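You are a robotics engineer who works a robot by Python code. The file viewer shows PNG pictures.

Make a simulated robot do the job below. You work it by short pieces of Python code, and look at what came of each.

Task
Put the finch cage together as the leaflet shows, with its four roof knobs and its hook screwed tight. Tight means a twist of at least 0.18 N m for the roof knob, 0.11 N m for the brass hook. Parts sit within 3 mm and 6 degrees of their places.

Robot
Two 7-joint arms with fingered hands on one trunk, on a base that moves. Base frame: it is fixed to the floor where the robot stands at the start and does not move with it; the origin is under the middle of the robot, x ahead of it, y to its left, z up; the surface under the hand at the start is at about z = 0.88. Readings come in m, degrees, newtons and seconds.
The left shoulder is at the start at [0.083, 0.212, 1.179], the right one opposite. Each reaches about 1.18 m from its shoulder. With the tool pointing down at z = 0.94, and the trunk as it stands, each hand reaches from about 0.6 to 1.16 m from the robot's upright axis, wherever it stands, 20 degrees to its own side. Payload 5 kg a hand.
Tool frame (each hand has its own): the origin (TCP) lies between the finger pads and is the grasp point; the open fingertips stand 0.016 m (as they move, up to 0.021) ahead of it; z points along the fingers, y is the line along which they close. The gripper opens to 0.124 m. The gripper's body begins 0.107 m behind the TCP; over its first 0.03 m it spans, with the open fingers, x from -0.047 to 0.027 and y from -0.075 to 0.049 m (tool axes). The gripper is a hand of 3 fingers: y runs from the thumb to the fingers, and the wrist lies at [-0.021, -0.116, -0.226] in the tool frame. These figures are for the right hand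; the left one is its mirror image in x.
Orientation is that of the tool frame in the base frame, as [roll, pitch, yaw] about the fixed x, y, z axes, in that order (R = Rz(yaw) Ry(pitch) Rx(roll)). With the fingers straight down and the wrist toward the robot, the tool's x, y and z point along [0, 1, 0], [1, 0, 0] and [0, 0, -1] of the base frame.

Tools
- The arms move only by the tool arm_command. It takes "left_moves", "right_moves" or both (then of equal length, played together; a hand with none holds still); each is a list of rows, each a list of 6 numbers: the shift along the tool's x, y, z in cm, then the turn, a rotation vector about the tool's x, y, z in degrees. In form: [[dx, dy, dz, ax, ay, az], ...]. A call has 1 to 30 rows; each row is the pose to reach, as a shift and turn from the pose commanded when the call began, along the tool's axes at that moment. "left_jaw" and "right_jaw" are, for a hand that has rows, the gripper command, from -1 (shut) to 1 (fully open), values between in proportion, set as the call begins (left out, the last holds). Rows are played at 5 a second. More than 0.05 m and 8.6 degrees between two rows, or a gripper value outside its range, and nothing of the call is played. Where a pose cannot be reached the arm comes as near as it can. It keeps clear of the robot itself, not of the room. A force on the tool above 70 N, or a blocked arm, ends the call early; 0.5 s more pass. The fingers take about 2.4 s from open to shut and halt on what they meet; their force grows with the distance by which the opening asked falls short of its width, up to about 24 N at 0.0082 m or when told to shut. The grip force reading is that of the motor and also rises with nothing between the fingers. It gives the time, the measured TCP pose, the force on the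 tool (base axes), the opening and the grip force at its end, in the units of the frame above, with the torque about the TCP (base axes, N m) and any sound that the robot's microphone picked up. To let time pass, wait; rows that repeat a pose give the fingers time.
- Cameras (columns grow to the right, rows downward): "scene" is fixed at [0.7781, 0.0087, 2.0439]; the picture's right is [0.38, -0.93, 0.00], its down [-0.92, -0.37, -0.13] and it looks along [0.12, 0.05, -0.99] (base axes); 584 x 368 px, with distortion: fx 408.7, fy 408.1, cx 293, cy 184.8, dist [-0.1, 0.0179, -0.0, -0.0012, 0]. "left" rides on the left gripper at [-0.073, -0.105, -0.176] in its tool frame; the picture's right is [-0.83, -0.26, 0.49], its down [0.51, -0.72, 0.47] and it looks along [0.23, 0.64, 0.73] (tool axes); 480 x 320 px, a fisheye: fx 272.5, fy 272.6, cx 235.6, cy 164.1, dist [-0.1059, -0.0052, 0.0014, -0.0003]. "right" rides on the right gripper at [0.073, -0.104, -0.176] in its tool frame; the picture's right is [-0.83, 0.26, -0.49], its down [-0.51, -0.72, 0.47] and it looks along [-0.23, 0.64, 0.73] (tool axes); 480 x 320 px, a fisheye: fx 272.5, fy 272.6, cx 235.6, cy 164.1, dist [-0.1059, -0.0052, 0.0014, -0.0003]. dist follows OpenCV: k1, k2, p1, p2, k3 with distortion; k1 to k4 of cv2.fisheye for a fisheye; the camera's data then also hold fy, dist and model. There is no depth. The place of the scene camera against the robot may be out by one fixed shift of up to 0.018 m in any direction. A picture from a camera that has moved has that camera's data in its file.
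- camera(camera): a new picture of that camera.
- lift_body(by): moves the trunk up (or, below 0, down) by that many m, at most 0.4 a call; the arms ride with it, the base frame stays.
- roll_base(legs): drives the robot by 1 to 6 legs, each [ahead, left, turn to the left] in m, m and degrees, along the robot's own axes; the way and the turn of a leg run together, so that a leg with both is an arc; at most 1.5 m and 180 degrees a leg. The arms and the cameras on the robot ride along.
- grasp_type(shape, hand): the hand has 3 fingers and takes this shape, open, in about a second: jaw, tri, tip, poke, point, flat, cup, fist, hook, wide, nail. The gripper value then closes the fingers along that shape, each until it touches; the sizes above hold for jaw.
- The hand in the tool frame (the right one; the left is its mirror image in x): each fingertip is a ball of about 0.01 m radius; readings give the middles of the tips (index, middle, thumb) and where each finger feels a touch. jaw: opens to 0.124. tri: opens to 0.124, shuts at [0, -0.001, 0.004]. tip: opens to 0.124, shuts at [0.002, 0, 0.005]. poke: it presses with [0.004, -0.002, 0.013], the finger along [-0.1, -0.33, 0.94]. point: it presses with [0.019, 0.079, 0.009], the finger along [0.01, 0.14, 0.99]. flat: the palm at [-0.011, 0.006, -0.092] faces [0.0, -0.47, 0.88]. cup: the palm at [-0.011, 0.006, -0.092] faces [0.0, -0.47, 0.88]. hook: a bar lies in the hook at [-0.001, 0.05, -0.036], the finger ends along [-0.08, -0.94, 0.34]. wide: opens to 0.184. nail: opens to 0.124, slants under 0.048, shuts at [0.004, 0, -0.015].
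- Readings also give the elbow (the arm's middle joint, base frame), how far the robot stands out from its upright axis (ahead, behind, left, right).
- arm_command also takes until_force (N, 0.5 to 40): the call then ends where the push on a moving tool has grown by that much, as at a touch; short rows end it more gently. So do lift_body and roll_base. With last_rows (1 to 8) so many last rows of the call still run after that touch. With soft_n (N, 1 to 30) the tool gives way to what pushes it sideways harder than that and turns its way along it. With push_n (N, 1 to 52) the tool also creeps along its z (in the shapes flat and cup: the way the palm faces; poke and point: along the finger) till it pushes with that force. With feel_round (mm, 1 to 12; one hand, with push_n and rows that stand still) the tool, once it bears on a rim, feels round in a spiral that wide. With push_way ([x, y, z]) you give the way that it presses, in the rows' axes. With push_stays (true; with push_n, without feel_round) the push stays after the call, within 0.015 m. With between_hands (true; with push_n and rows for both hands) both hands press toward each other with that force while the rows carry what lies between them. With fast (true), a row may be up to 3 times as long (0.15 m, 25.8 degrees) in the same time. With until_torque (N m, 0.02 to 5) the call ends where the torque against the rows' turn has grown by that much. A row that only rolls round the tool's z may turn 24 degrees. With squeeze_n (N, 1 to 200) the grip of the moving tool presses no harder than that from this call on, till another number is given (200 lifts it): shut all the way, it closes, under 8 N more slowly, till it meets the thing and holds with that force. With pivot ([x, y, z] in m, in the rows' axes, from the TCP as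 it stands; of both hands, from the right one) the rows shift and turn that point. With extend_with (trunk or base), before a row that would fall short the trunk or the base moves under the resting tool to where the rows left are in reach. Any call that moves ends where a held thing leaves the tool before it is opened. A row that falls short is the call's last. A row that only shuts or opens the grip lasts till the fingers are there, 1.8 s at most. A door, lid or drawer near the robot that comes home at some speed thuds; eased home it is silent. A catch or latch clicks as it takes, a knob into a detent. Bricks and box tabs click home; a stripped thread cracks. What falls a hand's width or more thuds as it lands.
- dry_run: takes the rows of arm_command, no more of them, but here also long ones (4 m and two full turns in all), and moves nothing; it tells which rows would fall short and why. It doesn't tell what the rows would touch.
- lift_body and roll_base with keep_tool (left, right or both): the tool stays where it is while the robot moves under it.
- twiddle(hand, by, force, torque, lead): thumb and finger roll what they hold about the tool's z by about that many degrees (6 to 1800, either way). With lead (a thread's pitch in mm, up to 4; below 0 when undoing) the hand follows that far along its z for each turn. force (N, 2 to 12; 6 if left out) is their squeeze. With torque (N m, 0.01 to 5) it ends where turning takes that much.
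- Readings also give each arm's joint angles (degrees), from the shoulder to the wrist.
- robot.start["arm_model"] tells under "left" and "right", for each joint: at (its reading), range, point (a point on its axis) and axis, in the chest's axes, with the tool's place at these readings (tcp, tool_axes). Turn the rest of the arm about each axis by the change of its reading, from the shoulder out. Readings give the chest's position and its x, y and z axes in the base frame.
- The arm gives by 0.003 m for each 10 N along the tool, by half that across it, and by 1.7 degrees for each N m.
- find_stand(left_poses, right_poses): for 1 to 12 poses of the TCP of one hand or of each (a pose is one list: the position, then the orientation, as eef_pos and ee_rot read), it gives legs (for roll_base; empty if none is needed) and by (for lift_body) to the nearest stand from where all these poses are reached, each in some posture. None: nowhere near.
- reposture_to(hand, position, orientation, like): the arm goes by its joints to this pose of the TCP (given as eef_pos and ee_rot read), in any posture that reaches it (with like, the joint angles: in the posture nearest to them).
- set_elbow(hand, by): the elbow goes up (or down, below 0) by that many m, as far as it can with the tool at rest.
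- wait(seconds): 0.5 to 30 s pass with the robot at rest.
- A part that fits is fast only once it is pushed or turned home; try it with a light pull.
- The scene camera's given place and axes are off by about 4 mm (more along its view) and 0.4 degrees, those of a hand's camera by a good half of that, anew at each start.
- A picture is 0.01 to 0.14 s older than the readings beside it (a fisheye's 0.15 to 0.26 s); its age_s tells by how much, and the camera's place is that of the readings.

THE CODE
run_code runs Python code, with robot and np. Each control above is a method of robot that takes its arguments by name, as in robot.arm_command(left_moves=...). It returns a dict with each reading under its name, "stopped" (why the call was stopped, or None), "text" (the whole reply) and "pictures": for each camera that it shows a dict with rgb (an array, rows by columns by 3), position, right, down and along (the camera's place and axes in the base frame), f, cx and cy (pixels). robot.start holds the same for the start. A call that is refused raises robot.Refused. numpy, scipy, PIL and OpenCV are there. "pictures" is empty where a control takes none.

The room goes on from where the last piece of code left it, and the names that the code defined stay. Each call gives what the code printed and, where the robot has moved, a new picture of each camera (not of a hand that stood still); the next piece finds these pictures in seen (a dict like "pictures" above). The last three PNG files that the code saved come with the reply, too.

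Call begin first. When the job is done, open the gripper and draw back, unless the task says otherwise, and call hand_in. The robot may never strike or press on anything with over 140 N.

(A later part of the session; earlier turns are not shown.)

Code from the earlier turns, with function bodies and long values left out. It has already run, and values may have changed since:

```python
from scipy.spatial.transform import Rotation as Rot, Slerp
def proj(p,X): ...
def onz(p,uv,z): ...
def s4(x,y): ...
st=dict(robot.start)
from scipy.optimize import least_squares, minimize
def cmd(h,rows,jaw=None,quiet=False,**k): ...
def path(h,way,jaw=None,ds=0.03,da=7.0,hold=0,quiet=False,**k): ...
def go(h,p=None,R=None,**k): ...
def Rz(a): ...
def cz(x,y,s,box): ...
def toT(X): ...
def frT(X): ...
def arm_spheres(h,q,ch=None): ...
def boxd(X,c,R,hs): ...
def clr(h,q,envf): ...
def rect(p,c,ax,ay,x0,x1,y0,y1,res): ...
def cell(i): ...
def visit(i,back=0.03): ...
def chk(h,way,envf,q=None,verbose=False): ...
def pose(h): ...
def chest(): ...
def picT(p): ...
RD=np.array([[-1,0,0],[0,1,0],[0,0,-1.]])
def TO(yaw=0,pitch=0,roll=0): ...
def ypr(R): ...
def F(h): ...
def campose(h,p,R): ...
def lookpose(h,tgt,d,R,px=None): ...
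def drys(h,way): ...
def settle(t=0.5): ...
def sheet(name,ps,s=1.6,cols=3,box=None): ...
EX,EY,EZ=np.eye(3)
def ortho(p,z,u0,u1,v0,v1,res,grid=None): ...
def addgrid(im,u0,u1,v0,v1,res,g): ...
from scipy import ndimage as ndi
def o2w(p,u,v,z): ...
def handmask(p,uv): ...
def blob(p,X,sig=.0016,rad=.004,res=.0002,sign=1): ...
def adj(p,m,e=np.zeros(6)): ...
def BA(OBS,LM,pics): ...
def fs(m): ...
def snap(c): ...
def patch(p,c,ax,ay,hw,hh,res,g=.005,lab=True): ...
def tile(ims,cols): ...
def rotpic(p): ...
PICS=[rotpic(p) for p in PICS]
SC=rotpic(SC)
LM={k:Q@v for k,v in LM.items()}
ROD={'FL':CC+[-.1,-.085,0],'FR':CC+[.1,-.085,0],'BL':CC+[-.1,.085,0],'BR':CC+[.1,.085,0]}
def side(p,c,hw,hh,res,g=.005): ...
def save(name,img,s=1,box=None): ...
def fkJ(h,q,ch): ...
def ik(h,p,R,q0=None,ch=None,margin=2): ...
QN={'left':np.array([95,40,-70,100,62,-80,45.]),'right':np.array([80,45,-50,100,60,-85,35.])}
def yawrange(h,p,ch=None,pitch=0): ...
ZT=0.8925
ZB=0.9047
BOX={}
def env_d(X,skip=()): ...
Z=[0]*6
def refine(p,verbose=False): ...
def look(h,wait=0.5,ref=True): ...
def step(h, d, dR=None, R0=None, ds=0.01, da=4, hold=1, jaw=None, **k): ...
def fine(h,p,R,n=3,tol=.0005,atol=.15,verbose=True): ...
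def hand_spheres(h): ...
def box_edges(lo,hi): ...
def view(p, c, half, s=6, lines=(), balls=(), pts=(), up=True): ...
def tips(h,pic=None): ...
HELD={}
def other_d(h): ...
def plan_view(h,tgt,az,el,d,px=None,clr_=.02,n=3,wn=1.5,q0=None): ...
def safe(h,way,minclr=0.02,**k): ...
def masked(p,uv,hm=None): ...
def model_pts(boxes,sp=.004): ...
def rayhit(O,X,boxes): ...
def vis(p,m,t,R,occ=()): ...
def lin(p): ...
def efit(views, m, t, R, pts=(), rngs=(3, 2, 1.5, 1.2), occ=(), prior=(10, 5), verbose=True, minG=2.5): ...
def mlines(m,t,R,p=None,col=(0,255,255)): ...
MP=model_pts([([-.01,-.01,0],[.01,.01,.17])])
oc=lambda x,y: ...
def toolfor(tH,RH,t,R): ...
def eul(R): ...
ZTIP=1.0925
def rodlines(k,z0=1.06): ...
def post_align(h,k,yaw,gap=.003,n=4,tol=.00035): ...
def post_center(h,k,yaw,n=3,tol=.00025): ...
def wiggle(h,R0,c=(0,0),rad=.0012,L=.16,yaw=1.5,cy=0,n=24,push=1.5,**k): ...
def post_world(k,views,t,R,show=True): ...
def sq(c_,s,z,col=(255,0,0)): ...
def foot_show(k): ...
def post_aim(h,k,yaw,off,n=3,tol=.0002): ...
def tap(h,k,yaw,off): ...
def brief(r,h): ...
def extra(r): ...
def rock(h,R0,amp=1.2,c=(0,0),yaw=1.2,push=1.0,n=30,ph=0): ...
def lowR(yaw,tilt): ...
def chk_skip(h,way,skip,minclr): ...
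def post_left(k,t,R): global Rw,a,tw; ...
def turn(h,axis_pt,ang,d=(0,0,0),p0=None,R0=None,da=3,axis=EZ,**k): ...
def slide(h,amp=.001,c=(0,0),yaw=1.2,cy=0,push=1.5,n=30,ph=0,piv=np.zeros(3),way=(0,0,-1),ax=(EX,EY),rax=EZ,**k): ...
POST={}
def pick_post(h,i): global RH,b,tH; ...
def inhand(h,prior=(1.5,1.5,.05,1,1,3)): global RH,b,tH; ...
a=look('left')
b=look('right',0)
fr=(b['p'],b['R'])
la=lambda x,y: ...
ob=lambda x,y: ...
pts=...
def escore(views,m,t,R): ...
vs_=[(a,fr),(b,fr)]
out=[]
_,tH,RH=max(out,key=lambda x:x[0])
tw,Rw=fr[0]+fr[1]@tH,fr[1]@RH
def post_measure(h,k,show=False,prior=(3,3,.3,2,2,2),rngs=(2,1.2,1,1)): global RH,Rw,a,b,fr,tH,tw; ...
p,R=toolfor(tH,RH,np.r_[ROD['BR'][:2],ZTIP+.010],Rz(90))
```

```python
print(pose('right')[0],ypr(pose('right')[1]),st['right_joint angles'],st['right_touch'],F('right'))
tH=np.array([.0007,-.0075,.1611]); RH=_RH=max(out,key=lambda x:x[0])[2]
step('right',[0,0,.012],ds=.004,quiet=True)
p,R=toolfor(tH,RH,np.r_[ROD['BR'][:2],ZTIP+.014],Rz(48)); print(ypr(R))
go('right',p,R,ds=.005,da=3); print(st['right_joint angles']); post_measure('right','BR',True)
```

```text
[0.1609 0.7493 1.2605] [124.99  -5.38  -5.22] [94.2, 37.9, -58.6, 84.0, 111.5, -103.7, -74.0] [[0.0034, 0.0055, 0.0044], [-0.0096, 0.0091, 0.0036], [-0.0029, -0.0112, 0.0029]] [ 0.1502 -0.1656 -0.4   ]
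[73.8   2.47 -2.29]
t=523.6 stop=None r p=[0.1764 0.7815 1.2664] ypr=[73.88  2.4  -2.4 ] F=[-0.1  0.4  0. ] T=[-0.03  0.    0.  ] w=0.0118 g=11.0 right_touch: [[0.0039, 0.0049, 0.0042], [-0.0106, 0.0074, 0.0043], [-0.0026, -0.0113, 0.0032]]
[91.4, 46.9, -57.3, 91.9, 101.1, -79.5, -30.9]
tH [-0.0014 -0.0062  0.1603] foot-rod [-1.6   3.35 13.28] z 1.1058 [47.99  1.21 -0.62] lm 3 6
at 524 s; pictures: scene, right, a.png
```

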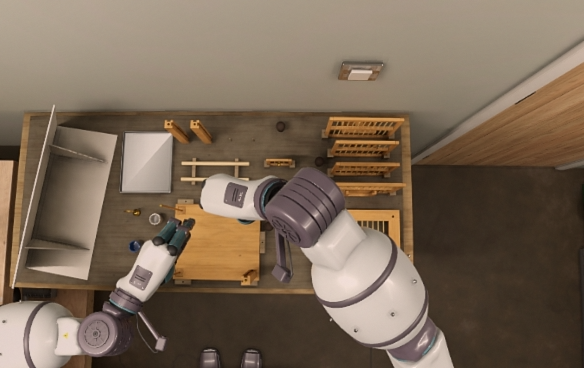

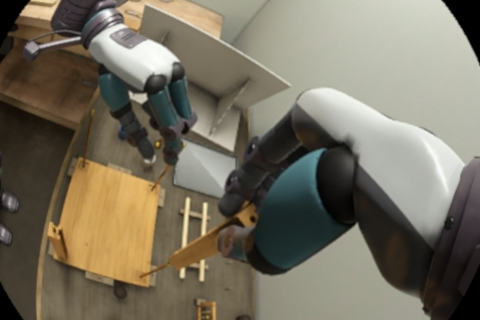

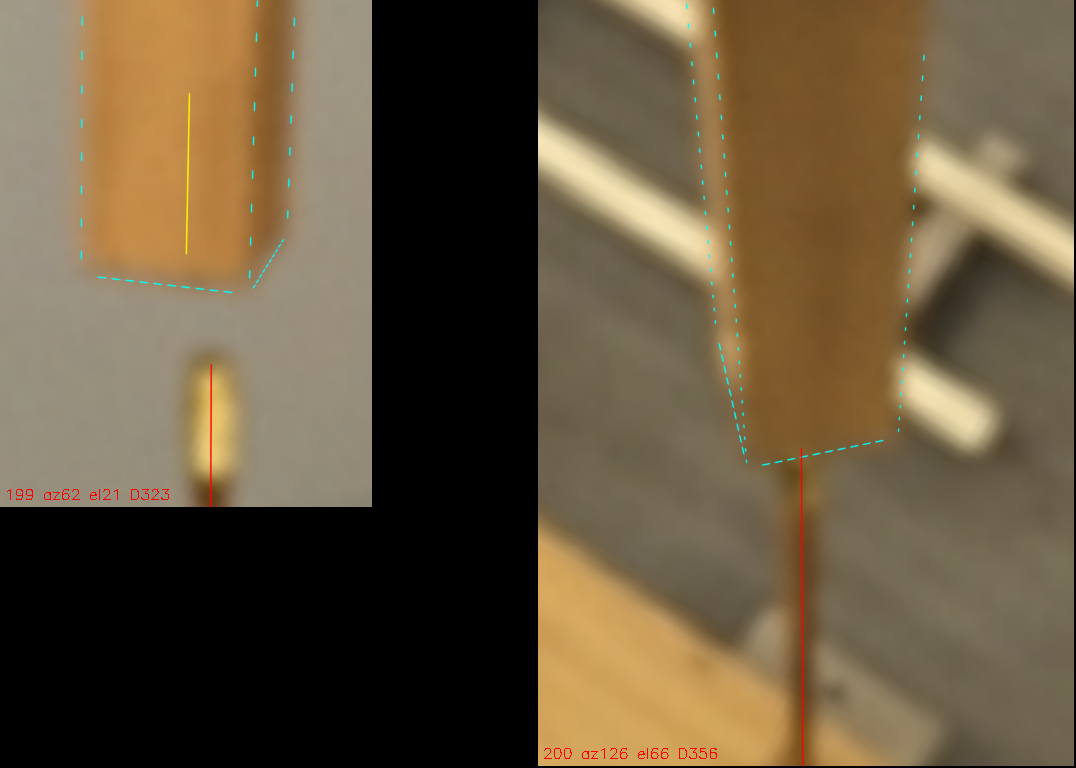

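```python
def post_align(h,k,yaw,gap=.004,n=4,tol=.0005):
    for i in range(n):
        t=np.r_[ROD[k][:2],ZTIP+gap]; e=tw-t; ang=np.degrees(Rot.from_matrix(Rw@Rz(yaw).T).as_rotvec())
        if np.linalg.norm(e[:2])<tol and abs(e[2])<.0015 and np.abs(ang[:2]).max()<.7: return True
        p,R=toolfor(tH,RH,t,Rz(yaw) if np.abs(ang[:2]).max()>.5 else Rw); t_old=tH.copy()
        g=1 if np.linalg.norm(e[:2])>.0012 else .8
        r=step(h,(p-b['p'])*g,R@b['R'].T,b['R'],ds=.003,da=1,quiet=True); post_measure(h,k)
        if np.linalg.norm(tH-t_old)>.003 or r['stopped']: print('JUMP'); return False
    return np.linalg.norm((tw-t)[:2])<tol
ok=post_align('right','BR',48); print(ok)
if ok: r=step('right',[0,0,-.010],ds=.001,until_force=2)
post_measure('right','BR',True)
```

```text
tH [-0.0013 -0.0065  0.1594] foot-rod [0.04 0.77 5.04] z 1.0975 [48.17  0.18 -0.32] lm 3 6
tH [-0.0014 -0.0064  0.1594] foot-rod [0.07 0.92 5.16] z 1.0977 [48.12  0.18 -0.32] lm 3 6
tH [-0.0015 -0.0063  0.1594] foot-rod [ 0.17 -0.19  3.95] z 1.0964 [48.1   0.17 -0.35] lm 3 5
True
t=530.1 stop=None r p=[0.1756 0.7807 1.2459] ypr=[73.83  1.7  -1.6 ] F=[ 0.4  0.8 -0.2] T=[-0.03  0.    0.  ] w=0.0119 g=11.1 right_touch: [[0.0027, 0.005, 0.0039], [-0.0096, 0.0081, 0.0051], [-0.0022, -0.0105, 0.0031]]
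tH [-0.0016 -0.0062  0.1592] foot-rod [ 0.12 -0.26 -6.71] z 1.0858 [48.16  0.18 -0.32] lm 3 6
at 531 s; pictures: scene, right, a.png
```

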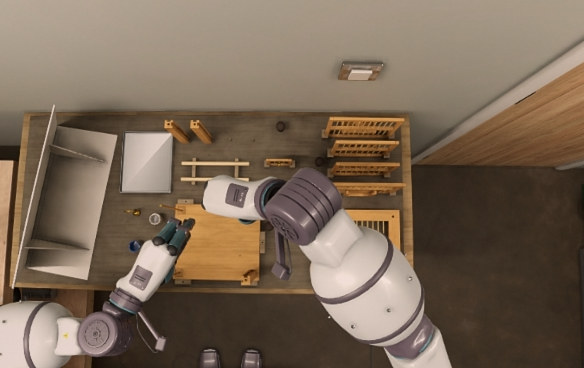

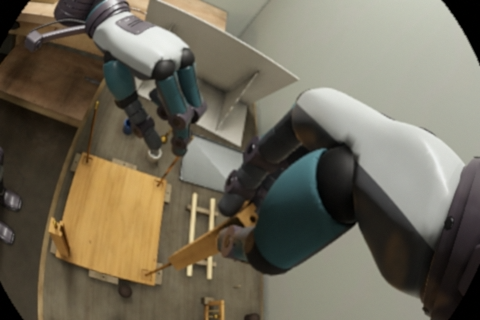

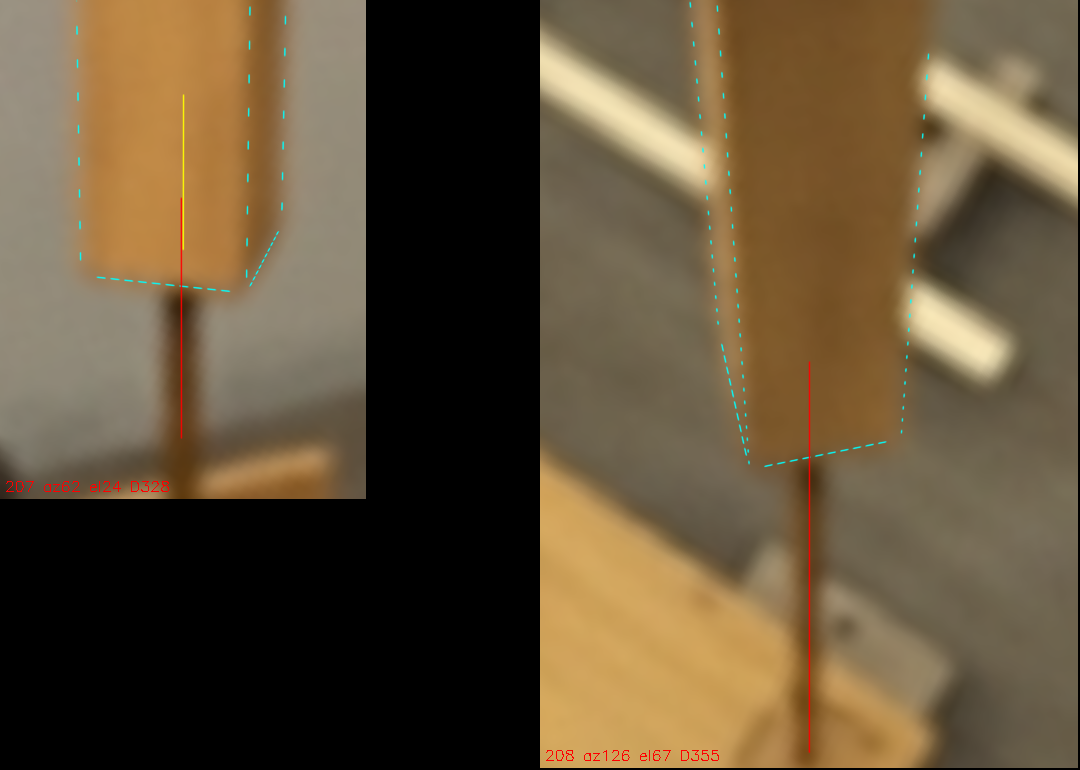

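```python
def post_down(h,k,zend=.909):
    while tw[2]>zend+.0015:
        dz=min(.06,tw[2]-zend); e=(ROD[k]-(tw+Rw@[0,0,.16]))[:2]*.6; e=np.clip(e,-.001,.001)
        r=step(h,np.r_[e,-dz],ds=.004,until_force=2.5,quiet=True); post_measure(h,k)
        if r['stopped']: return False
    return True
safe('left',[([.035,.70,1.15],TO(-30,30))],quiet=True,minclr=.01)
if post_down('right','BR'):
    r=turn('right',np.r_[ROD['BR'][:2],1.06],35,p0=b['p'],R0=b['R']); print(st['right_joint angles'])
    r=step('right',[0,0,-.008],ds=.001,until_force=2,quiet=True); cmd('right',[Z]*6,-.3,quiet=True); HELD.pop('right')
    step('right',[0,0,.06],ds=.01,quiet=True); go('right',np.r_[ROD['BR'][:2],1.125],TO(-7),quiet=True)
    a=look('left'); b=look('right',0); tw,Rw=post_world('BR',[a,b],ROD['BR'],Rz(83)); foot_show('BR')
```

```text
tH [-0.0009 -0.0058  0.159 ] foot-rod [ -0.01   0.31 -66.9 ] z 1.0256 [47.55  0.22  0.04] lm 7 6
tH [-0.0013 -0.0054  0.16  ] foot-rod [  -0.36    0.65 -126.34] z 0.9662 [47.71  0.4  -0.07] lm 7 5
tH [-0.     -0.0068  0.1603] foot-rod [  -0.45   -1.34 -185.01] z 0.9075 [46.51 -0.21  0.3 ] lm 7 5
t=547.2 stop=None r p=[0.179  0.7805 1.0689] ypr=[108.63   1.8   -1.6 ] F=[0.3 1.9 0.2] T=[0.04 0.   0.  ] w=0.0129 g=10.7 right_touch: [-, [-0.0098, 0.0084, 0.0038], [-0.0036, -0.0113, 0.003]]
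[80.6, 40.7, -61.7, 79.0, 108.1, -87.7, -74.0]
t=548.7 stop=TOUCH row 5  r p=[0.1805 0.7806 1.0656] ypr=[108.73   1.8   -1.5 ] F=[0.4 1.2 0.4] T=[ 0.02 -0.02  0.03] w=0.0109 g=10.8 right_touch: [-, [-0.0097, 0.0074, 0.0032], [-0.0028, -0.0107, 0.0038]]
efit n [162, 87] med px 0.17 d [  0.19  -2.15   1.95   0.16  -0.23 -12.76] sd [0.13 0.18 0.26 0.12 0.08 0.32]
BR off [ 0.55 -1.95  1.95] [70.24 -0.19 -0.21]
at 557 s; pictures: scene, right, left, a.png
```

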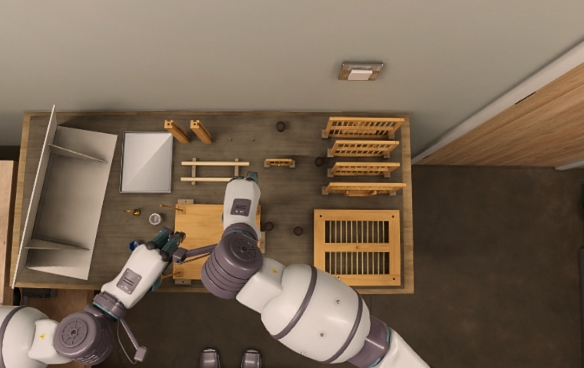

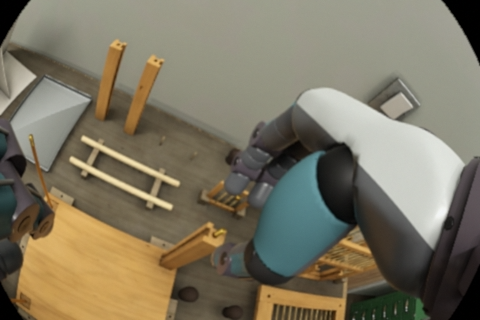

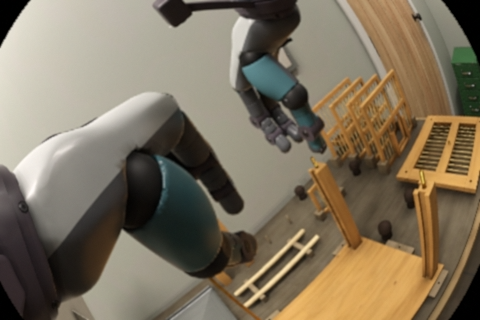

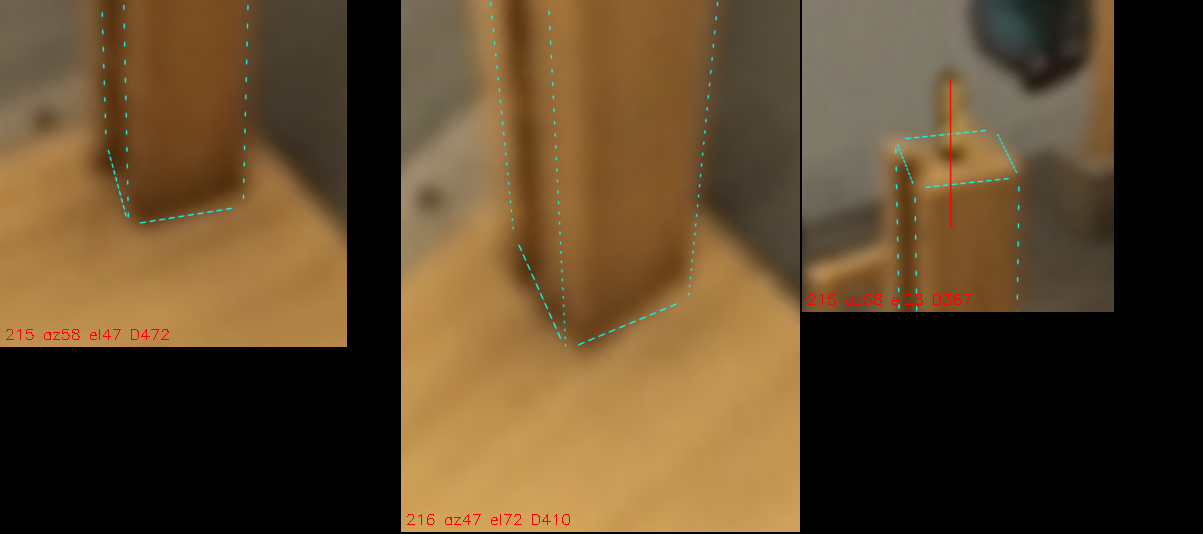

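```python
def top_patch(i,k): 
    c_=LM[k].copy(); c_[2]=1.0626; return patch(PICS[i],c_,EX,EY,.016,.016,.00007,.002,lab=False)
save('a.png',tile([top_patch(i,k) for i,k in[(25,'p4'),(28,'p4'),(29,'p4'),(29,'p3'),(176,'p3'),(178,'p3'),(178,'p2'),(180,'p2')]],4))
```

```text
at 557 s; pictures: a.png
```

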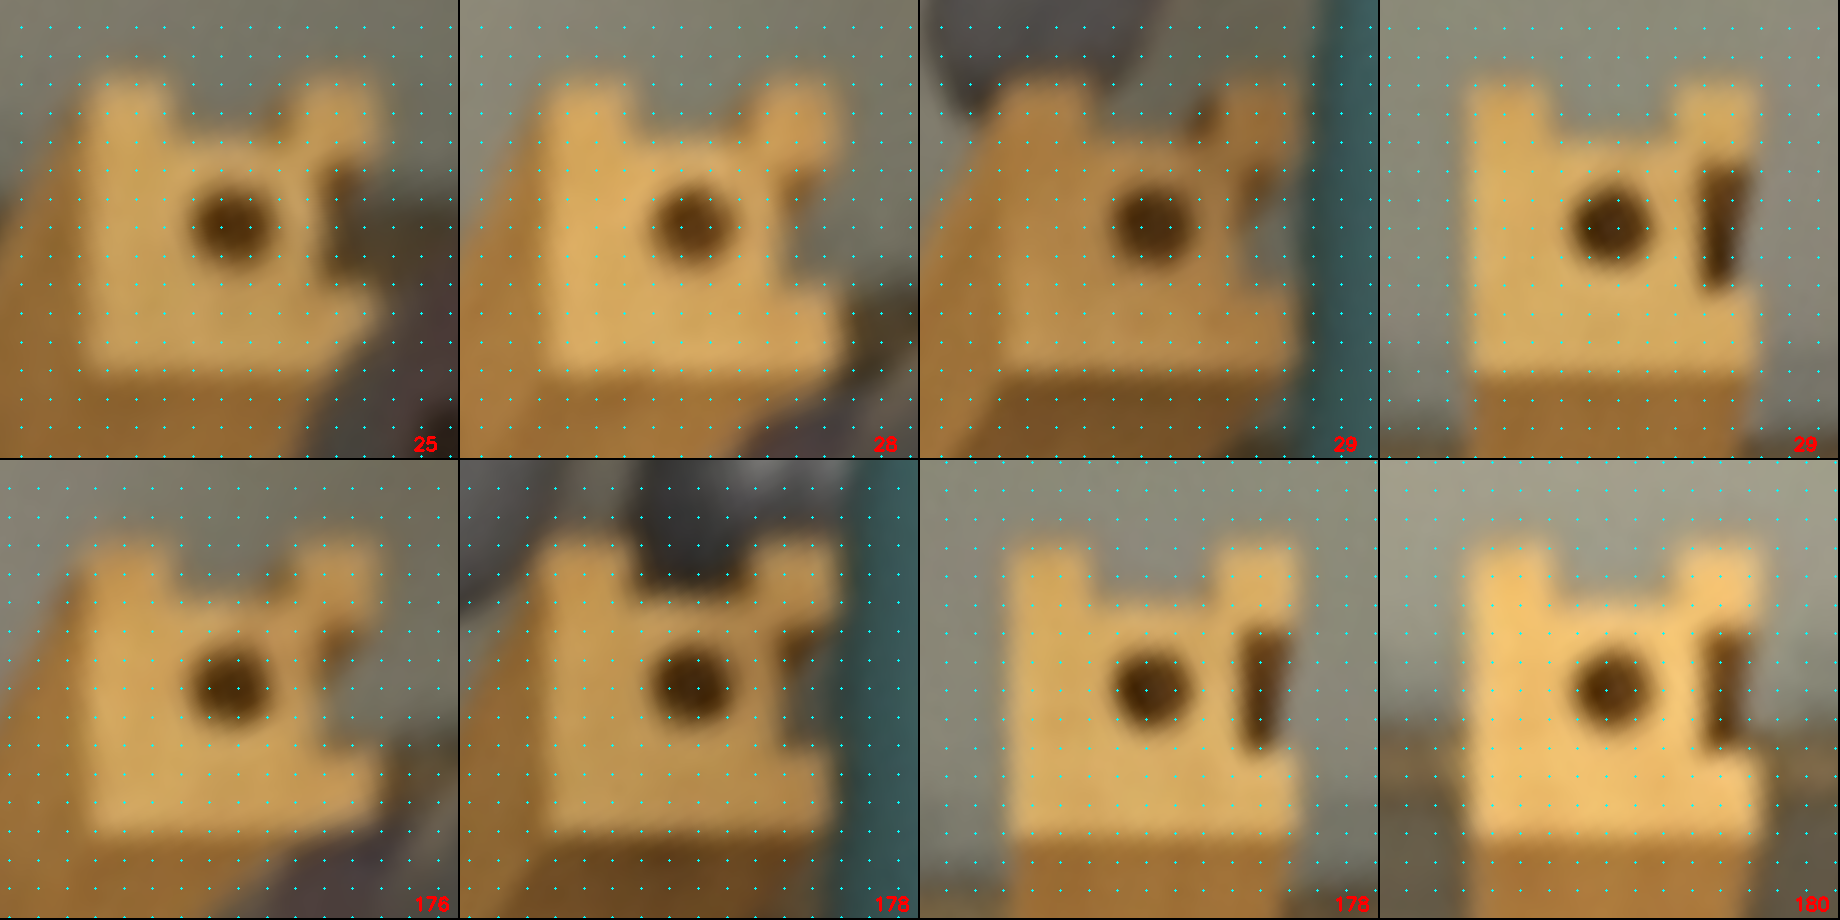

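```python
PB=[([-.01,-.01,0],[.006,.006,.17]),([.006,-.01,0],[.01,-.0045,.17]),([.0045,.006,0],[.01,.01,.17]),([.006,.0045,0],[.01,.006,.17]),([-.01,.006,0],[-.0045,.01,.17])]
MPbox=MP; MP=model_pts(PB,sp=.006)
def drop(m,keep):
    m=dict(m)
    for k_ in('P','T','N1','N2'): m[k_]=m[k_][keep]
    return m
MPtop=drop(MP,MP['P'][:,2]>.008); print(len(MP['P']))
def post_world(k,views,yaws,z=ZB,m=None):
    m=m or MP; vs_=[(p,None) for p in views]
    c_=[efit(vs_,m,np.r_[ROD[k][:2],z],Rz(y),prior=(1,1,1,.5,.5,4),verbose=False,rngs=(1.5,1,1)) for y in yaws]
    t,R=max(c_,key=lambda x:escore(vs_,m,*x)); print(k,'off',((t-ROD[k])*1000).round(2),eul(R)); return t,R
tw,Rw=post_world('BR',[a,b],(72,78,84)); foot_show('BR')
```

```text
280
BR off [-0.   -1.4   1.96] [75.55 -0.12 -0.21]
at 557 s; pictures: a.png
```

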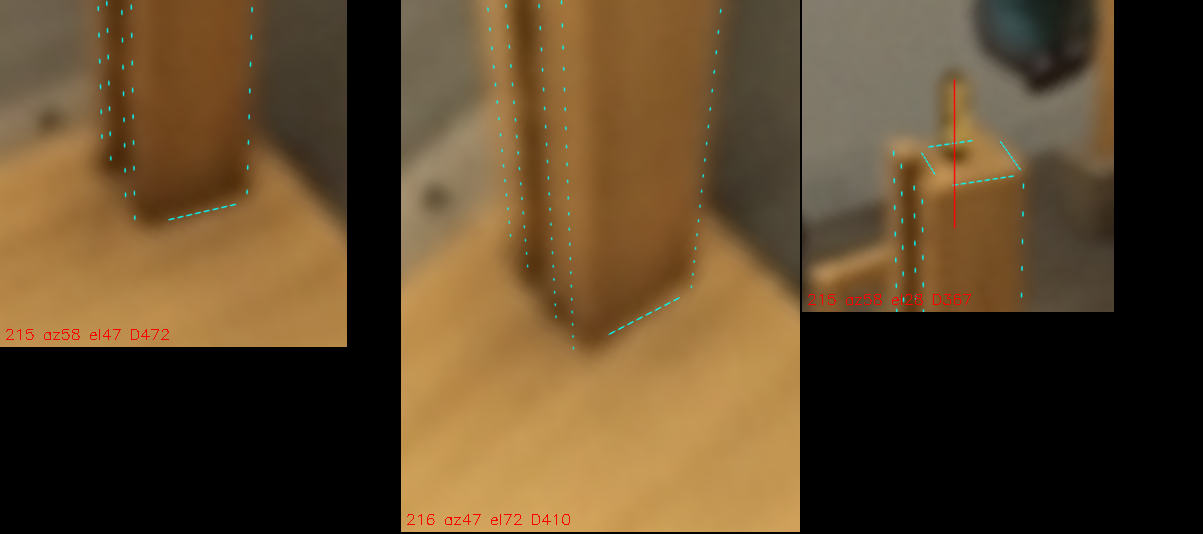

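```python
def topview(p,k,z=1.0745): return patch(p,np.r_[ROD[k][:2],z],EX,EY,.018,.018,.00008,.005)
i0=topview(b,'BR')
top=np.r_[ROD['BR'][:2],1.0745]+[0,-.0005,0]
cmd('right',[Z]*3,-.4,quiet=True); fine('right',top+[0,0,.035],TO(-8),n=1)
r=step('right',[0,0,-.046],ds=.004,until_force=2.5,quiet=True); b=fine('right',top+[0,0,-.011],TO(-8),n=1)
cmd('right',[Z]*8,-1,squeeze_n=5); step('right',[0,0,.003],quiet=True)
for k_ in range(2):
    b=look('right'); r=turn('right',np.r_[b['p'][:2],1.06],49,d=np.r_[(top-b['p'])[:2],0],p0=b['p'],R0=b['R'],da=4)
r=step('right',[0,0,-.009],ds=.001,until_force=2,quiet=True); cmd('right',[Z]*6,-.3,quiet=True)
step('right',[0,0,.06],ds=.01,quiet=True); go('right',np.r_[ROD['BR'][:2],1.125],TO(70),quiet=True)
a=look('left'); b=look('right',0); tw,Rw=post_world('BR',[a,b],(170,175,180,185,190))
save('a.png',tile([i0,topview(b,'BR'),view(b,ROD['BR']+[0,0,.1],(.03,.05),7,mlines(MP,tw,Rw,b)),view(a,ROD['BR']+[0,0,.09],(.03,.09),5,mlines(MP,tw,Rw,a))],4))
```

```text
fine right pic218 it1 err [ 0.7  -0.19  0.48] [-0.26  0.2  -0.26] lm 5
fine right pic220 it1 err [0.54 0.22 0.47] [ 0.25 -0.31  0.21] lm 5
t=567.2 stop=None r p=[0.1781 0.7859 1.0635] ypr=[-8.22 -0.3   0.3 ] F=[0.4 2.2 0.5] T=[ 0.02  0.02 -0.01] w=0.0152 g=4.7 left_mean force: [0.0, -0.11, -0.04] | right_mean force: [1.25, 0.34, 0.19] | right_touch: [[0.0105, 0.0096, 0.0055], [-0.0106, 0.0102, 0.0049], [-0.0009, -0.0094, 0.0028]]
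t=571.3 stop=None r p=[0.1768 0.7872 1.0678] ypr=[40.68  0.   -0.  ] F=[-0.8  1.4  0.5] T=[-0.02  0.04 -0.02] w=0.0156 g=3.6 right_touch: [[0.0092, 0.0098, 0.0057], [-0.0112, 0.0087, 0.0049], [0.0016, -0.0106, 0.0032]]
t=574.8 stop=None r p=[0.1789 0.7857 1.0662] ypr=[89.78  0.4   0.1 ] F=[-0.6  0.3 -0.5] T=[-0.01  0.    0.  ] w=0.0157 g=3.3 right_touch: [[0.0074, 0.0108, 0.0045], [-0.0119, 0.0094, 0.005], [0.0003, -0.01, 0.003]]
t=576.5 stop=TOUCH row 6  r p=[0.1782 0.7865 1.0638] ypr=[89.58  0.2   0.2 ] F=[-0.   0.8  1.1] T=[ 0.02 -0.01 -0.02] w=0.0157 g=4.5 right_touch: [[0.0076, 0.0104, 0.005], [-0.0118, 0.0086, 0.0047], [-0.0004, -0.0111, 0.0029]]
BR off [ 0.46 -0.04  0.61] [174.66  -0.13   0.21]
at 582 s; pictures: scene, right, a.png
```

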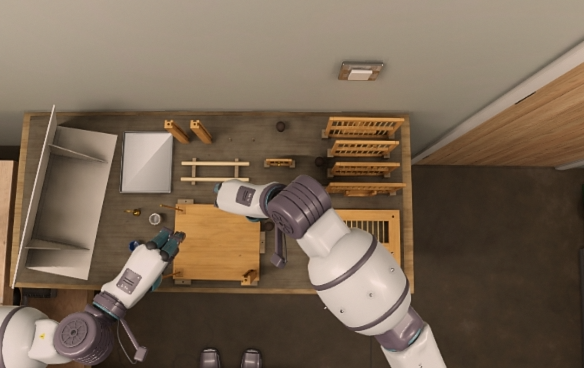

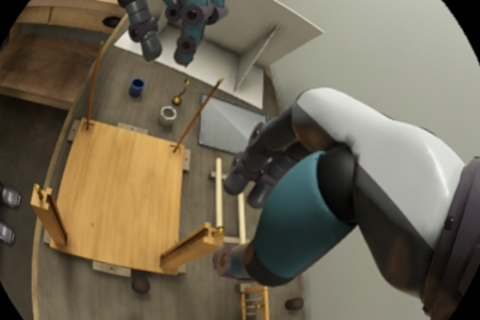

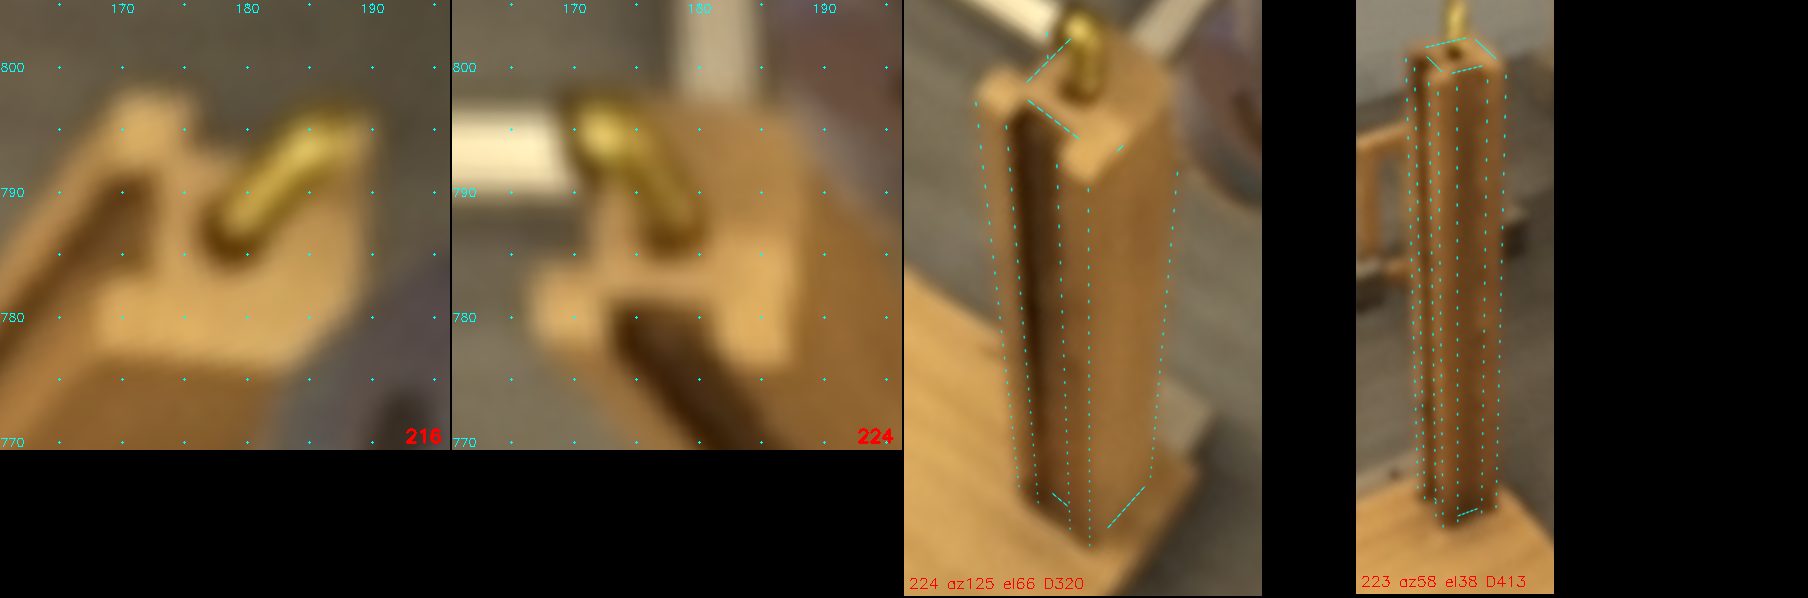

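```python
BOX['rodBR']=(ROD['BR']+[-.01,-.01,0],ROD['BR']+[.01,.01,.188])
def knob_fit(c0,ids):
    # head = ball; silhouette fit by dark-blob edges on the upper half
    c=np.array(c0,float); r0=.012
    for it in range(4):
        E_=[]
        for i in ids:
            p=PICS[i]; uv=proj(p,c)
            if masked(p,uv[None])[0]: continue
            d=c-p['position']; D=np.linalg.norm(d); d/=D; a_=np.cross(d,EZ); a_/=np.linalg.norm(a_); b_=np.cross(a_,d)
            for th in np.radians(np.arange(-20,201,12)):
                w=np.cos(th)*a_+np.sin(th)*b_; rs=r0+np.linspace(-.004,.004,41)*(1 if it<2 else .5); g=proj(p,c+rs[:,None]*w)
                I=ndi.map_coordinates(lin(p).mean(2),[g[:,1],g[:,0]],order=3,mode='nearest'); G=I[4:]-I[:-4]; j=G.argmax()
                if 0<j<len(G)-1 and G[j]>2: X=c+rs[j+2]*w-p['position']; E_.append((p['position'],X/np.linalg.norm(X)))
        O=np.array([e[0] for e in E_]); Dn=np.array([e[1] for e in E_])
        s=least_squares(lambda x:(np.linalg.norm(np.cross(x[:3]-O,Dn),axis=1)-x[3])*1000,np.r_[c,r0],loss='cauchy',f_scale=.3); c,r0=s.x[:3],s.x[3]
    return c,r0,len(E_),np.median(np.abs(s.fun)).round(2)
KN={}
for k,uv in dict(k1=(1077,543),k2=(1192,564),k3=(1277,286),k4=(1122,146)).items():
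    c0=onz(SC,s4(*uv),.915); ids={'k1':(3,4,5,8,9,11,16,34),'k2':(3,4,5,8,9,11,16),'k3':(2,3,5,11,185),'k4':(2,3,5,9,10,11,12,16,185)}[k]
    o=knob_fit(c0,ids); KN[k]=o[0]; print(k,c0,o); BOX[k]=(np.r_[o[0][:2]-.012,ZT],o[0]+.012)
BOX.pop('knobs')
Rg=lowR(85,-52); fw=Rg[:,2]*[1,1,0]; fw/=np.linalg.norm(fw); pg=np.r_[ROD['BR'][:2],ZB+.05]-.0035*fw
way=[(pg+[0,0,.19],lowR(80,-30)),(pg+[0,0,.17],Rg),(pg,Rg)]
chk_skip('right',way,['rodBR'],.01); print(drys('right',way)[:-1])
X_,r_=arm_spheres('right',ik('right',pg,Rg)[0]); print((boxd(X_,np.r_[ROD['BR'][:2],1],np.eye(3),np.array([.01,.01,.095]))-r_).round(3),(env_d(X_,skip=('rodBR',))-r_).round(3))
```

```text
k1 [0.2221 0.7473 0.915 ] (array([0.2219, 0.7459, 0.9154]), np.float64(0.012987376703273221), 116, np.float64(0.21))
k2 [0.3006 0.7337 0.915 ] (array([0.301 , 0.7336, 0.9161]), np.float64(0.013057190721947394), 107, np.float64(0.2))
k3 [0.3583 0.9268 0.915 ] (array([0.3581, 0.9267, 0.9178]), np.float64(0.013081034326307896), 21, np.float64(0.15))
k4 [0.2493 1.026  0.915 ] (array([0.2494, 1.0271, 0.9156]), np.float64(0.013194716867992881), 121, np.float64(0.31))
chk (np.float64(0.006), 7) 0.0
['every row is in reach']
[0.01  0.01  0.011 0.018 0.017 0.024 0.04  0.067 0.048 0.093 0.137 0.171 0.126 0.187 0.249 0.311 0.374 0.437 0.5   0.563 0.563 0.558 0.568 0.592
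 0.628 0.675] [0.026 0.045 0.024 0.053 0.034 0.064 0.03  0.006 0.058 0.015 0.038 0.049 0.028 0.079 0.138 0.18  0.209 0.242 0.277 0.312 0.312 0.369 0.424 0.441
 0.473 0.52 ]
at 582 s; pictures: scene
```

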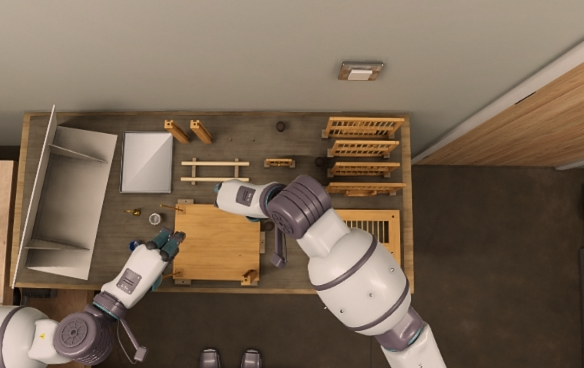

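```python
Rg=lowR(90,-46); fw=Rg[:,2]*[1,1,0]; fw/=np.linalg.norm(fw); pg=np.r_[ROD['BR'][:2],ZB+.05]-.0033*fw
way=[(pg+[0,0,.19],lowR(85,-30)),(pg+[0,0,.175],Rg),(pg,Rg)]
if chk_skip('right',way,['rodBR'],.012):
    path('right',way[:2],quiet=True); b=fine('right',*way[1],n=1)
    r=step('right',[0,0,-.10],ds=.005,until_force=2.5)
    if not r['stopped']:
        r=step('right',[0,0,-.075],ds=.005,until_force=2.5); b=fine('right',pg,Rg,n=1); a=look('left',0)
        save('a.png',tile([view(b,pg,.05,6,mlines(MP,tw,Rw,b),tips('right',b)),view(a,pg,.1,6,mlines(MP,tw,Rw,a),tips('right',b))],2))
```

```text
chk (np.float64(0.022), 7) 0.0
fine right pic226 it1 err [ 0.35 -0.77  0.77] [0.13 0.19 0.17] lm 4
t=590.3 stop=None r p=[0.178  0.7846 1.0294] ypr=[ 90.24  -0.14 -46.2 ] F=[1.  0.1 0. ] T=[ 0.01  0.02 -0.05] w=0.0423 g=0.0 
t=593.8 stop=None r p=[0.1796 0.7842 0.954 ] ypr=[ 90.36  -0.21 -46.1 ] F=[-0.4  0.1  0.3] T=[-0.03 -0.01 -0.02] w=0.0423 g=0.1 
fine right pic228 it1 err [ 0.07 -0.71 -0.24] [-0.16 -0.33  0.25] lm 3
at 595 s; pictures: scene, right, a.png
```

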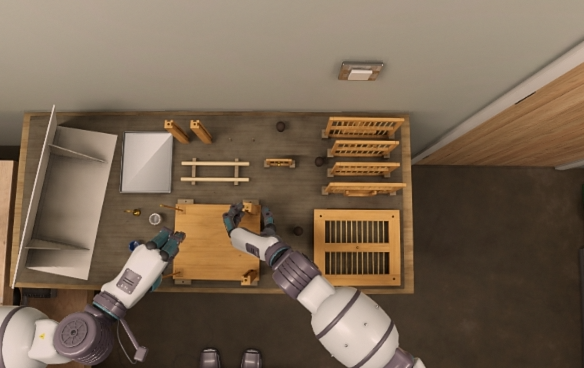

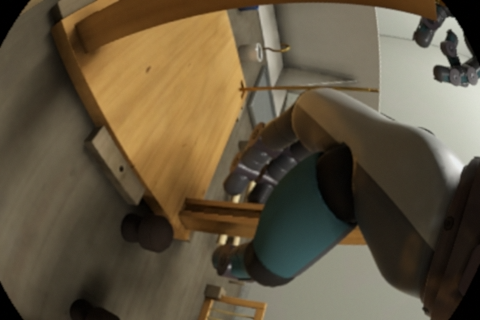

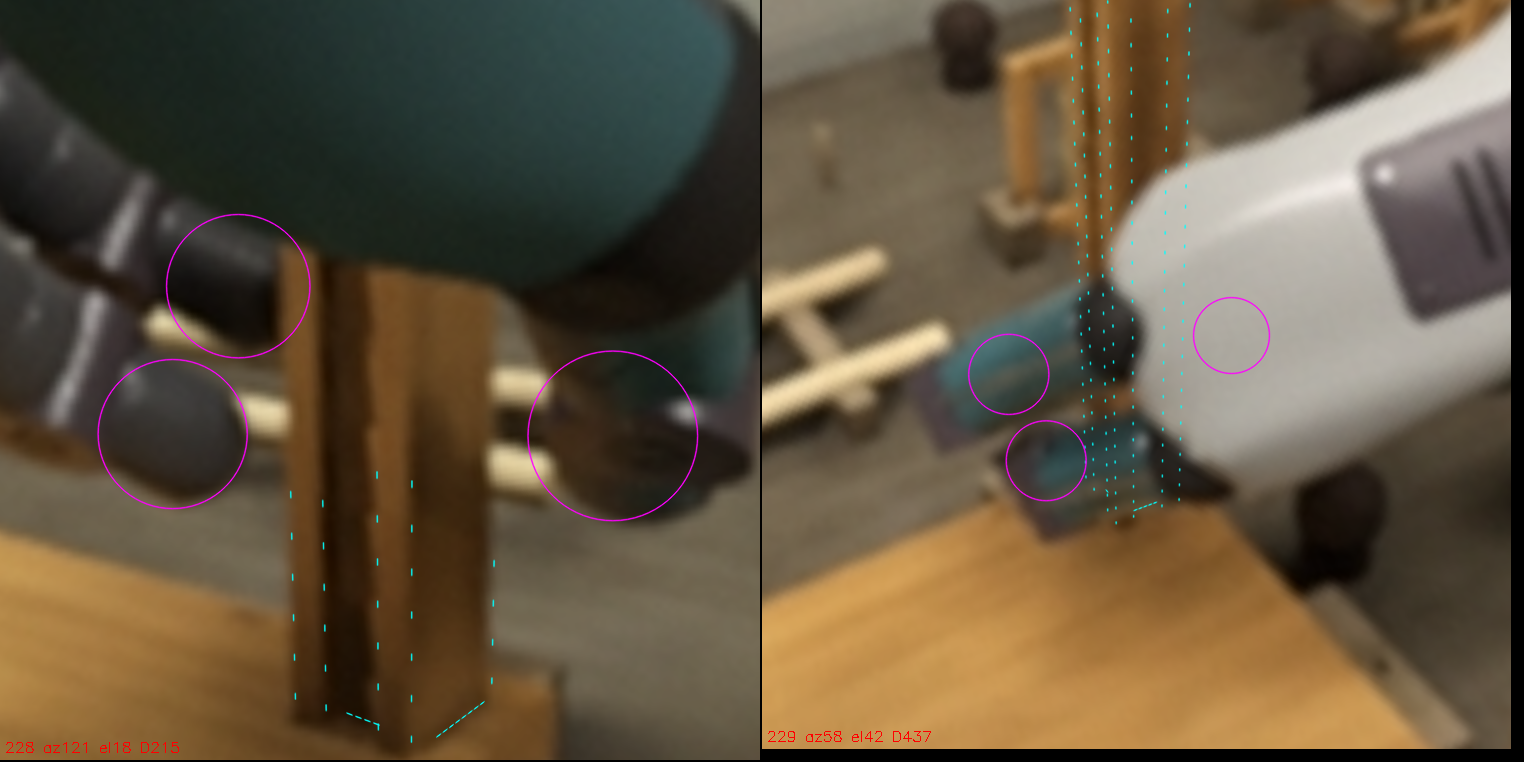

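```python
def seat(h,k,yaw,tries=3):
    global tw,Rw,a,b
    o='left' if h=='right' else 'right'
    cmd(h,[Z]*10,-1,squeeze_n=5,quiet=True); r=cmd(h,[Z]*3,-1,squeeze_n=10)
    b=look(h); z0=b['p'][2]
    for i in range(tries):
        step(h,[0,0,.0015],quiet=True); a=look(o); b=look(h,0)
        m=drop(MP,(MP['P'][:,2]>.13)|(MP['P'][:,2]<.03)); vs_=[(a,None),(b,None)]
        c_=[efit(vs_,m,np.r_[ROD[k][:2],ZB+.0015],Rz(yaw+y),prior=(1,1,1,.4,.4,4),verbose=False,rngs=(1.5,1,1)) for y in(-5,0,5)]
        tw,Rw=max(c_,key=lambda x:escore(vs_,m,*x)); dy=-((eul(Rw)[0]-yaw+180)%360-180); print('off',((tw-ROD[k])*1000).round(1),'dyaw',dy)
        dy=float(np.clip(dy,-7,7))
        if abs(dy)>.7: turn(h,np.r_[ROD[k][:2],1],dy,p0=b['p'],R0=b['R'],quiet=True)
        r=step(h,[0,0,-.007],ds=.0007,until_force=2,quiet=True)
        b=look(h)
        if b['p'][2]>z0-.003:
            r=slide(h,piv=np.r_[(ROD[k]-b['p'])[:2],0],ph=i*2,yaw=1.5+.5*i,amp=.0011,quiet=True); b=look(h)
        print('sunk',round((z0-b['p'][2])*1000,1),toT(st[h+'_mean force']).round(1))
        if b['p'][2]<z0-.003: return True
    return False
print(seat('right','BR',180))
save('a.png',view(b,ROD['BR'],.03,10))
```

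```text
t=599.7 stop=None r p=[0.1796 0.7843 0.9566] ypr=[ 89.77   0.28 -46.1 ] F=[-1.5 -0.2  0.5] T=[-0.02 -0.02  0.01] w=0.0157 g=10.0 left_mean force: [0.01, 0.52, 0.0] | right_mean force: [-0.86, 1.88, 0.37] | right_touch: [[0.0135, 0.0105, 0.0039], [-0.0122, 0.0098, 0.0038], [-0.0007, -0.0099, 0.0035]]
off [ 0.6 -1.1  2.7] dyaw 4.889999999999986
t=603.7 stop=TOUCH row 6  r p=[0.1799 0.7843 0.9556] ypr=[ 94.47   0.28 -46.  ] F=[-1.2  0.3  0.8] T=[ 0.02 -0.01 -0.03] w=0.0157 g=10.3 right_touch: [[0.0112, 0.0108, 0.0044], [-0.0117, 0.01, 0.004], [0.0007, -0.0102, 0.0036]]
sunk 3.9 [-2.1  0.5  0.9]
True
at 611 s; pictures: scene, right, a.png
```

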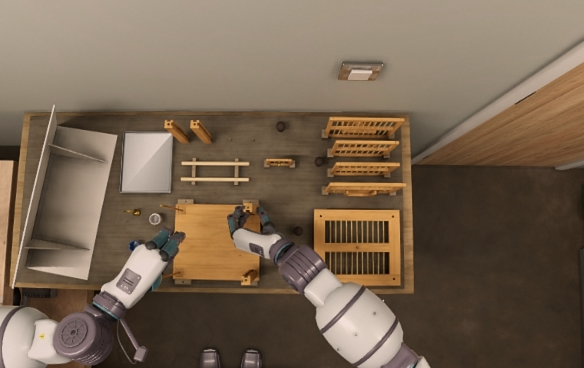

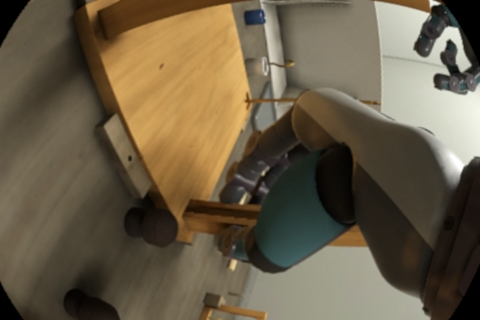

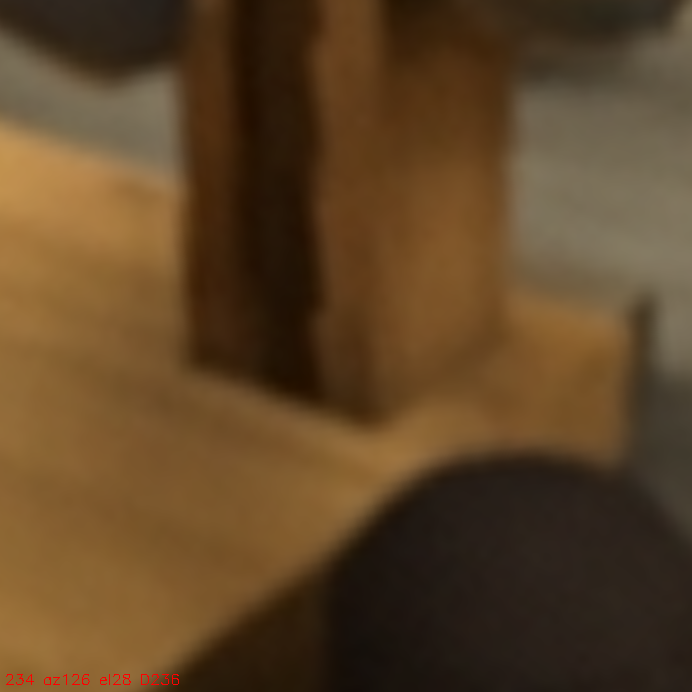

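```python
cmd('right',[Z]*6,-.3,quiet=True)
turn('right',np.r_[ROD['BR'][:2],1],-4,quiet=True)
r=step('right',[0,0,.10],ds=.01,until_force=3,quiet=True); r=step('right',[0,0,.09],ds=.01,until_force=3,quiet=True)
safe('right',[([.25,.75,1.2],TO(50)),([.4,.7,1.22],TO(20,10))],minclr=.01,quiet=True)
a=look('left'); b=look('right',0); POST['BR']=post_world('BR',[a,b],(180,),z=.9007,m=MPtop)
def posecheck(h,p,R,skip=()):
    q,ep,er=ik(h,np.array(p),R,QN[h]); X_,r_=arm_spheres(h,q); d=env_d(X_,skip=skip)-r_; print(h,np.round(p,3),ypr(R).round(),q.round(),round(ep,1),round(er,1),'clr',d.min().round(3),d.argmin()); return q
for hh in(.06,.1,.14):
    posecheck('left',[.0422+.003,.99,ZT+hh],lowR(0,46),('p2',)); posecheck('left',np.r_[ROD['BL'][:2],ZTIP+hh+.02],lowR(-90,46),('rodBL',)); posecheck('left',np.r_[ROD['BL'][:2],ZB+hh],lowR(-90,46),('rodBL',))
    posecheck('left',[-.0229,.987,ZT+hh],lowR(-90,46),('p1','p2')); posecheck('left',np.r_[ROD['FL'][:2],ZTIP+hh+.02],lowR(-90,46),('rodFL',));posecheck('left',np.r_[ROD['FL'][:2],ZB+hh],lowR(-90,46),('rodFL',))
```

```text
BR off [ 0.23 -0.37 -2.41] [-179.42   -0.28   -0.11]
left [0.045 0.99  0.952] [-0.  0. 46.] [ 88. -16. -98.  21.  30. -76.  38.] 0.0 0.0 clr -0.01 13
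left [-0.022  0.787  1.172] [-90.   0.  46.] [ 95.  46. -82. 114.  60. -43. -28.] 0.0 0.0 clr 0.102 15
left [-0.022  0.787  0.965] [-90.   0.  46.] [ 83.  44. -93. 108.  36. -29. -17.] 0.0 0.0 clr -0.025 15
left [-0.023  0.987  0.952] [-90.   0.  46.] [ 90.  28. -99.  70.  91. -17. -68.] 0.0 0.0 clr -0.024 16
left [-0.022  0.617  1.172] [-90.   0.  46.] [ 93.  53. -82. 139.  46. -53.  -9.] 0.0 0.0 clr 0.152 15
left [-0.022  0.617  0.965] [-90.   0.  46.] [ 76.  51. -93. 131.  16. -42.  -1.] 0.0 0.0 clr 0.043 0
left [0.045 0.99  0.992] [-0.  0. 46.] [ 91. -13. -98.  29.  31. -80.  39.] 0.0 0.0 clr 0.015 5
left [-0.022  0.787  1.213] [-90.   0.  46.] [ 97.  46. -80. 114.  64. -46. -29.] 0.0 0.0 clr 0.13 16
left [-0.022  0.787  1.005] [-90.   0.  46.] [ 86.  45. -91. 110.  41. -31. -19.] 0.0 0.0 clr -0.008 15
left [-0.023  0.987  0.992] [-90.   0.  46.] [ 90.  29. -94.  73.  87. -22. -65.] 0.0 0.0 clr -0.009 16
left [-0.022  0.617  1.213] [-90.   0.  46.] [ 96.  53. -79. 139.  52. -55. -10.] 0.0 0.0 clr 0.175 15
left [-0.022  0.617  1.005] [-90.   0.  46.] [ 79.  52. -92. 133.  21. -44.  -3.] 0.0 0.0 clr 0.06 2
left [0.045 0.99  1.032] [-0.  0. 46.] [ 94. -11. -97.  34.  33. -83.  38.] 0.0 0.0 clr 0.015 5
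left [-0.022  0.787  1.252] [-90.   0.  46.] [ 99.  45. -77. 114.  68. -49. -31.] 0.0 0.0 clr 0.153 16
left [-0.022  0.787  1.045] [-90.   0.  46.] [ 88.  45. -90. 111.  46. -34. -22.] 0.0 0.0 clr 0.015 15
left [-0.023  0.987  1.032] [-90.   0.  46.] [ 91.  30. -90.  75.  84. -26. -63.] 0.0 0.0 clr 0.01 16
left [-0.022  0.617  1.252] [-90.   0.  46.] [ 99.  52. -75. 138.  58. -57. -11.] 0.0 0.0 clr 0.199 15
left [-0.022  0.617  1.045] [-90.   0.  46.] [ 82.  53. -90. 135.  27. -46.  -5.] 0.0 0.0 clr 0.089 2
at 627 s; pictures: scene, right
```

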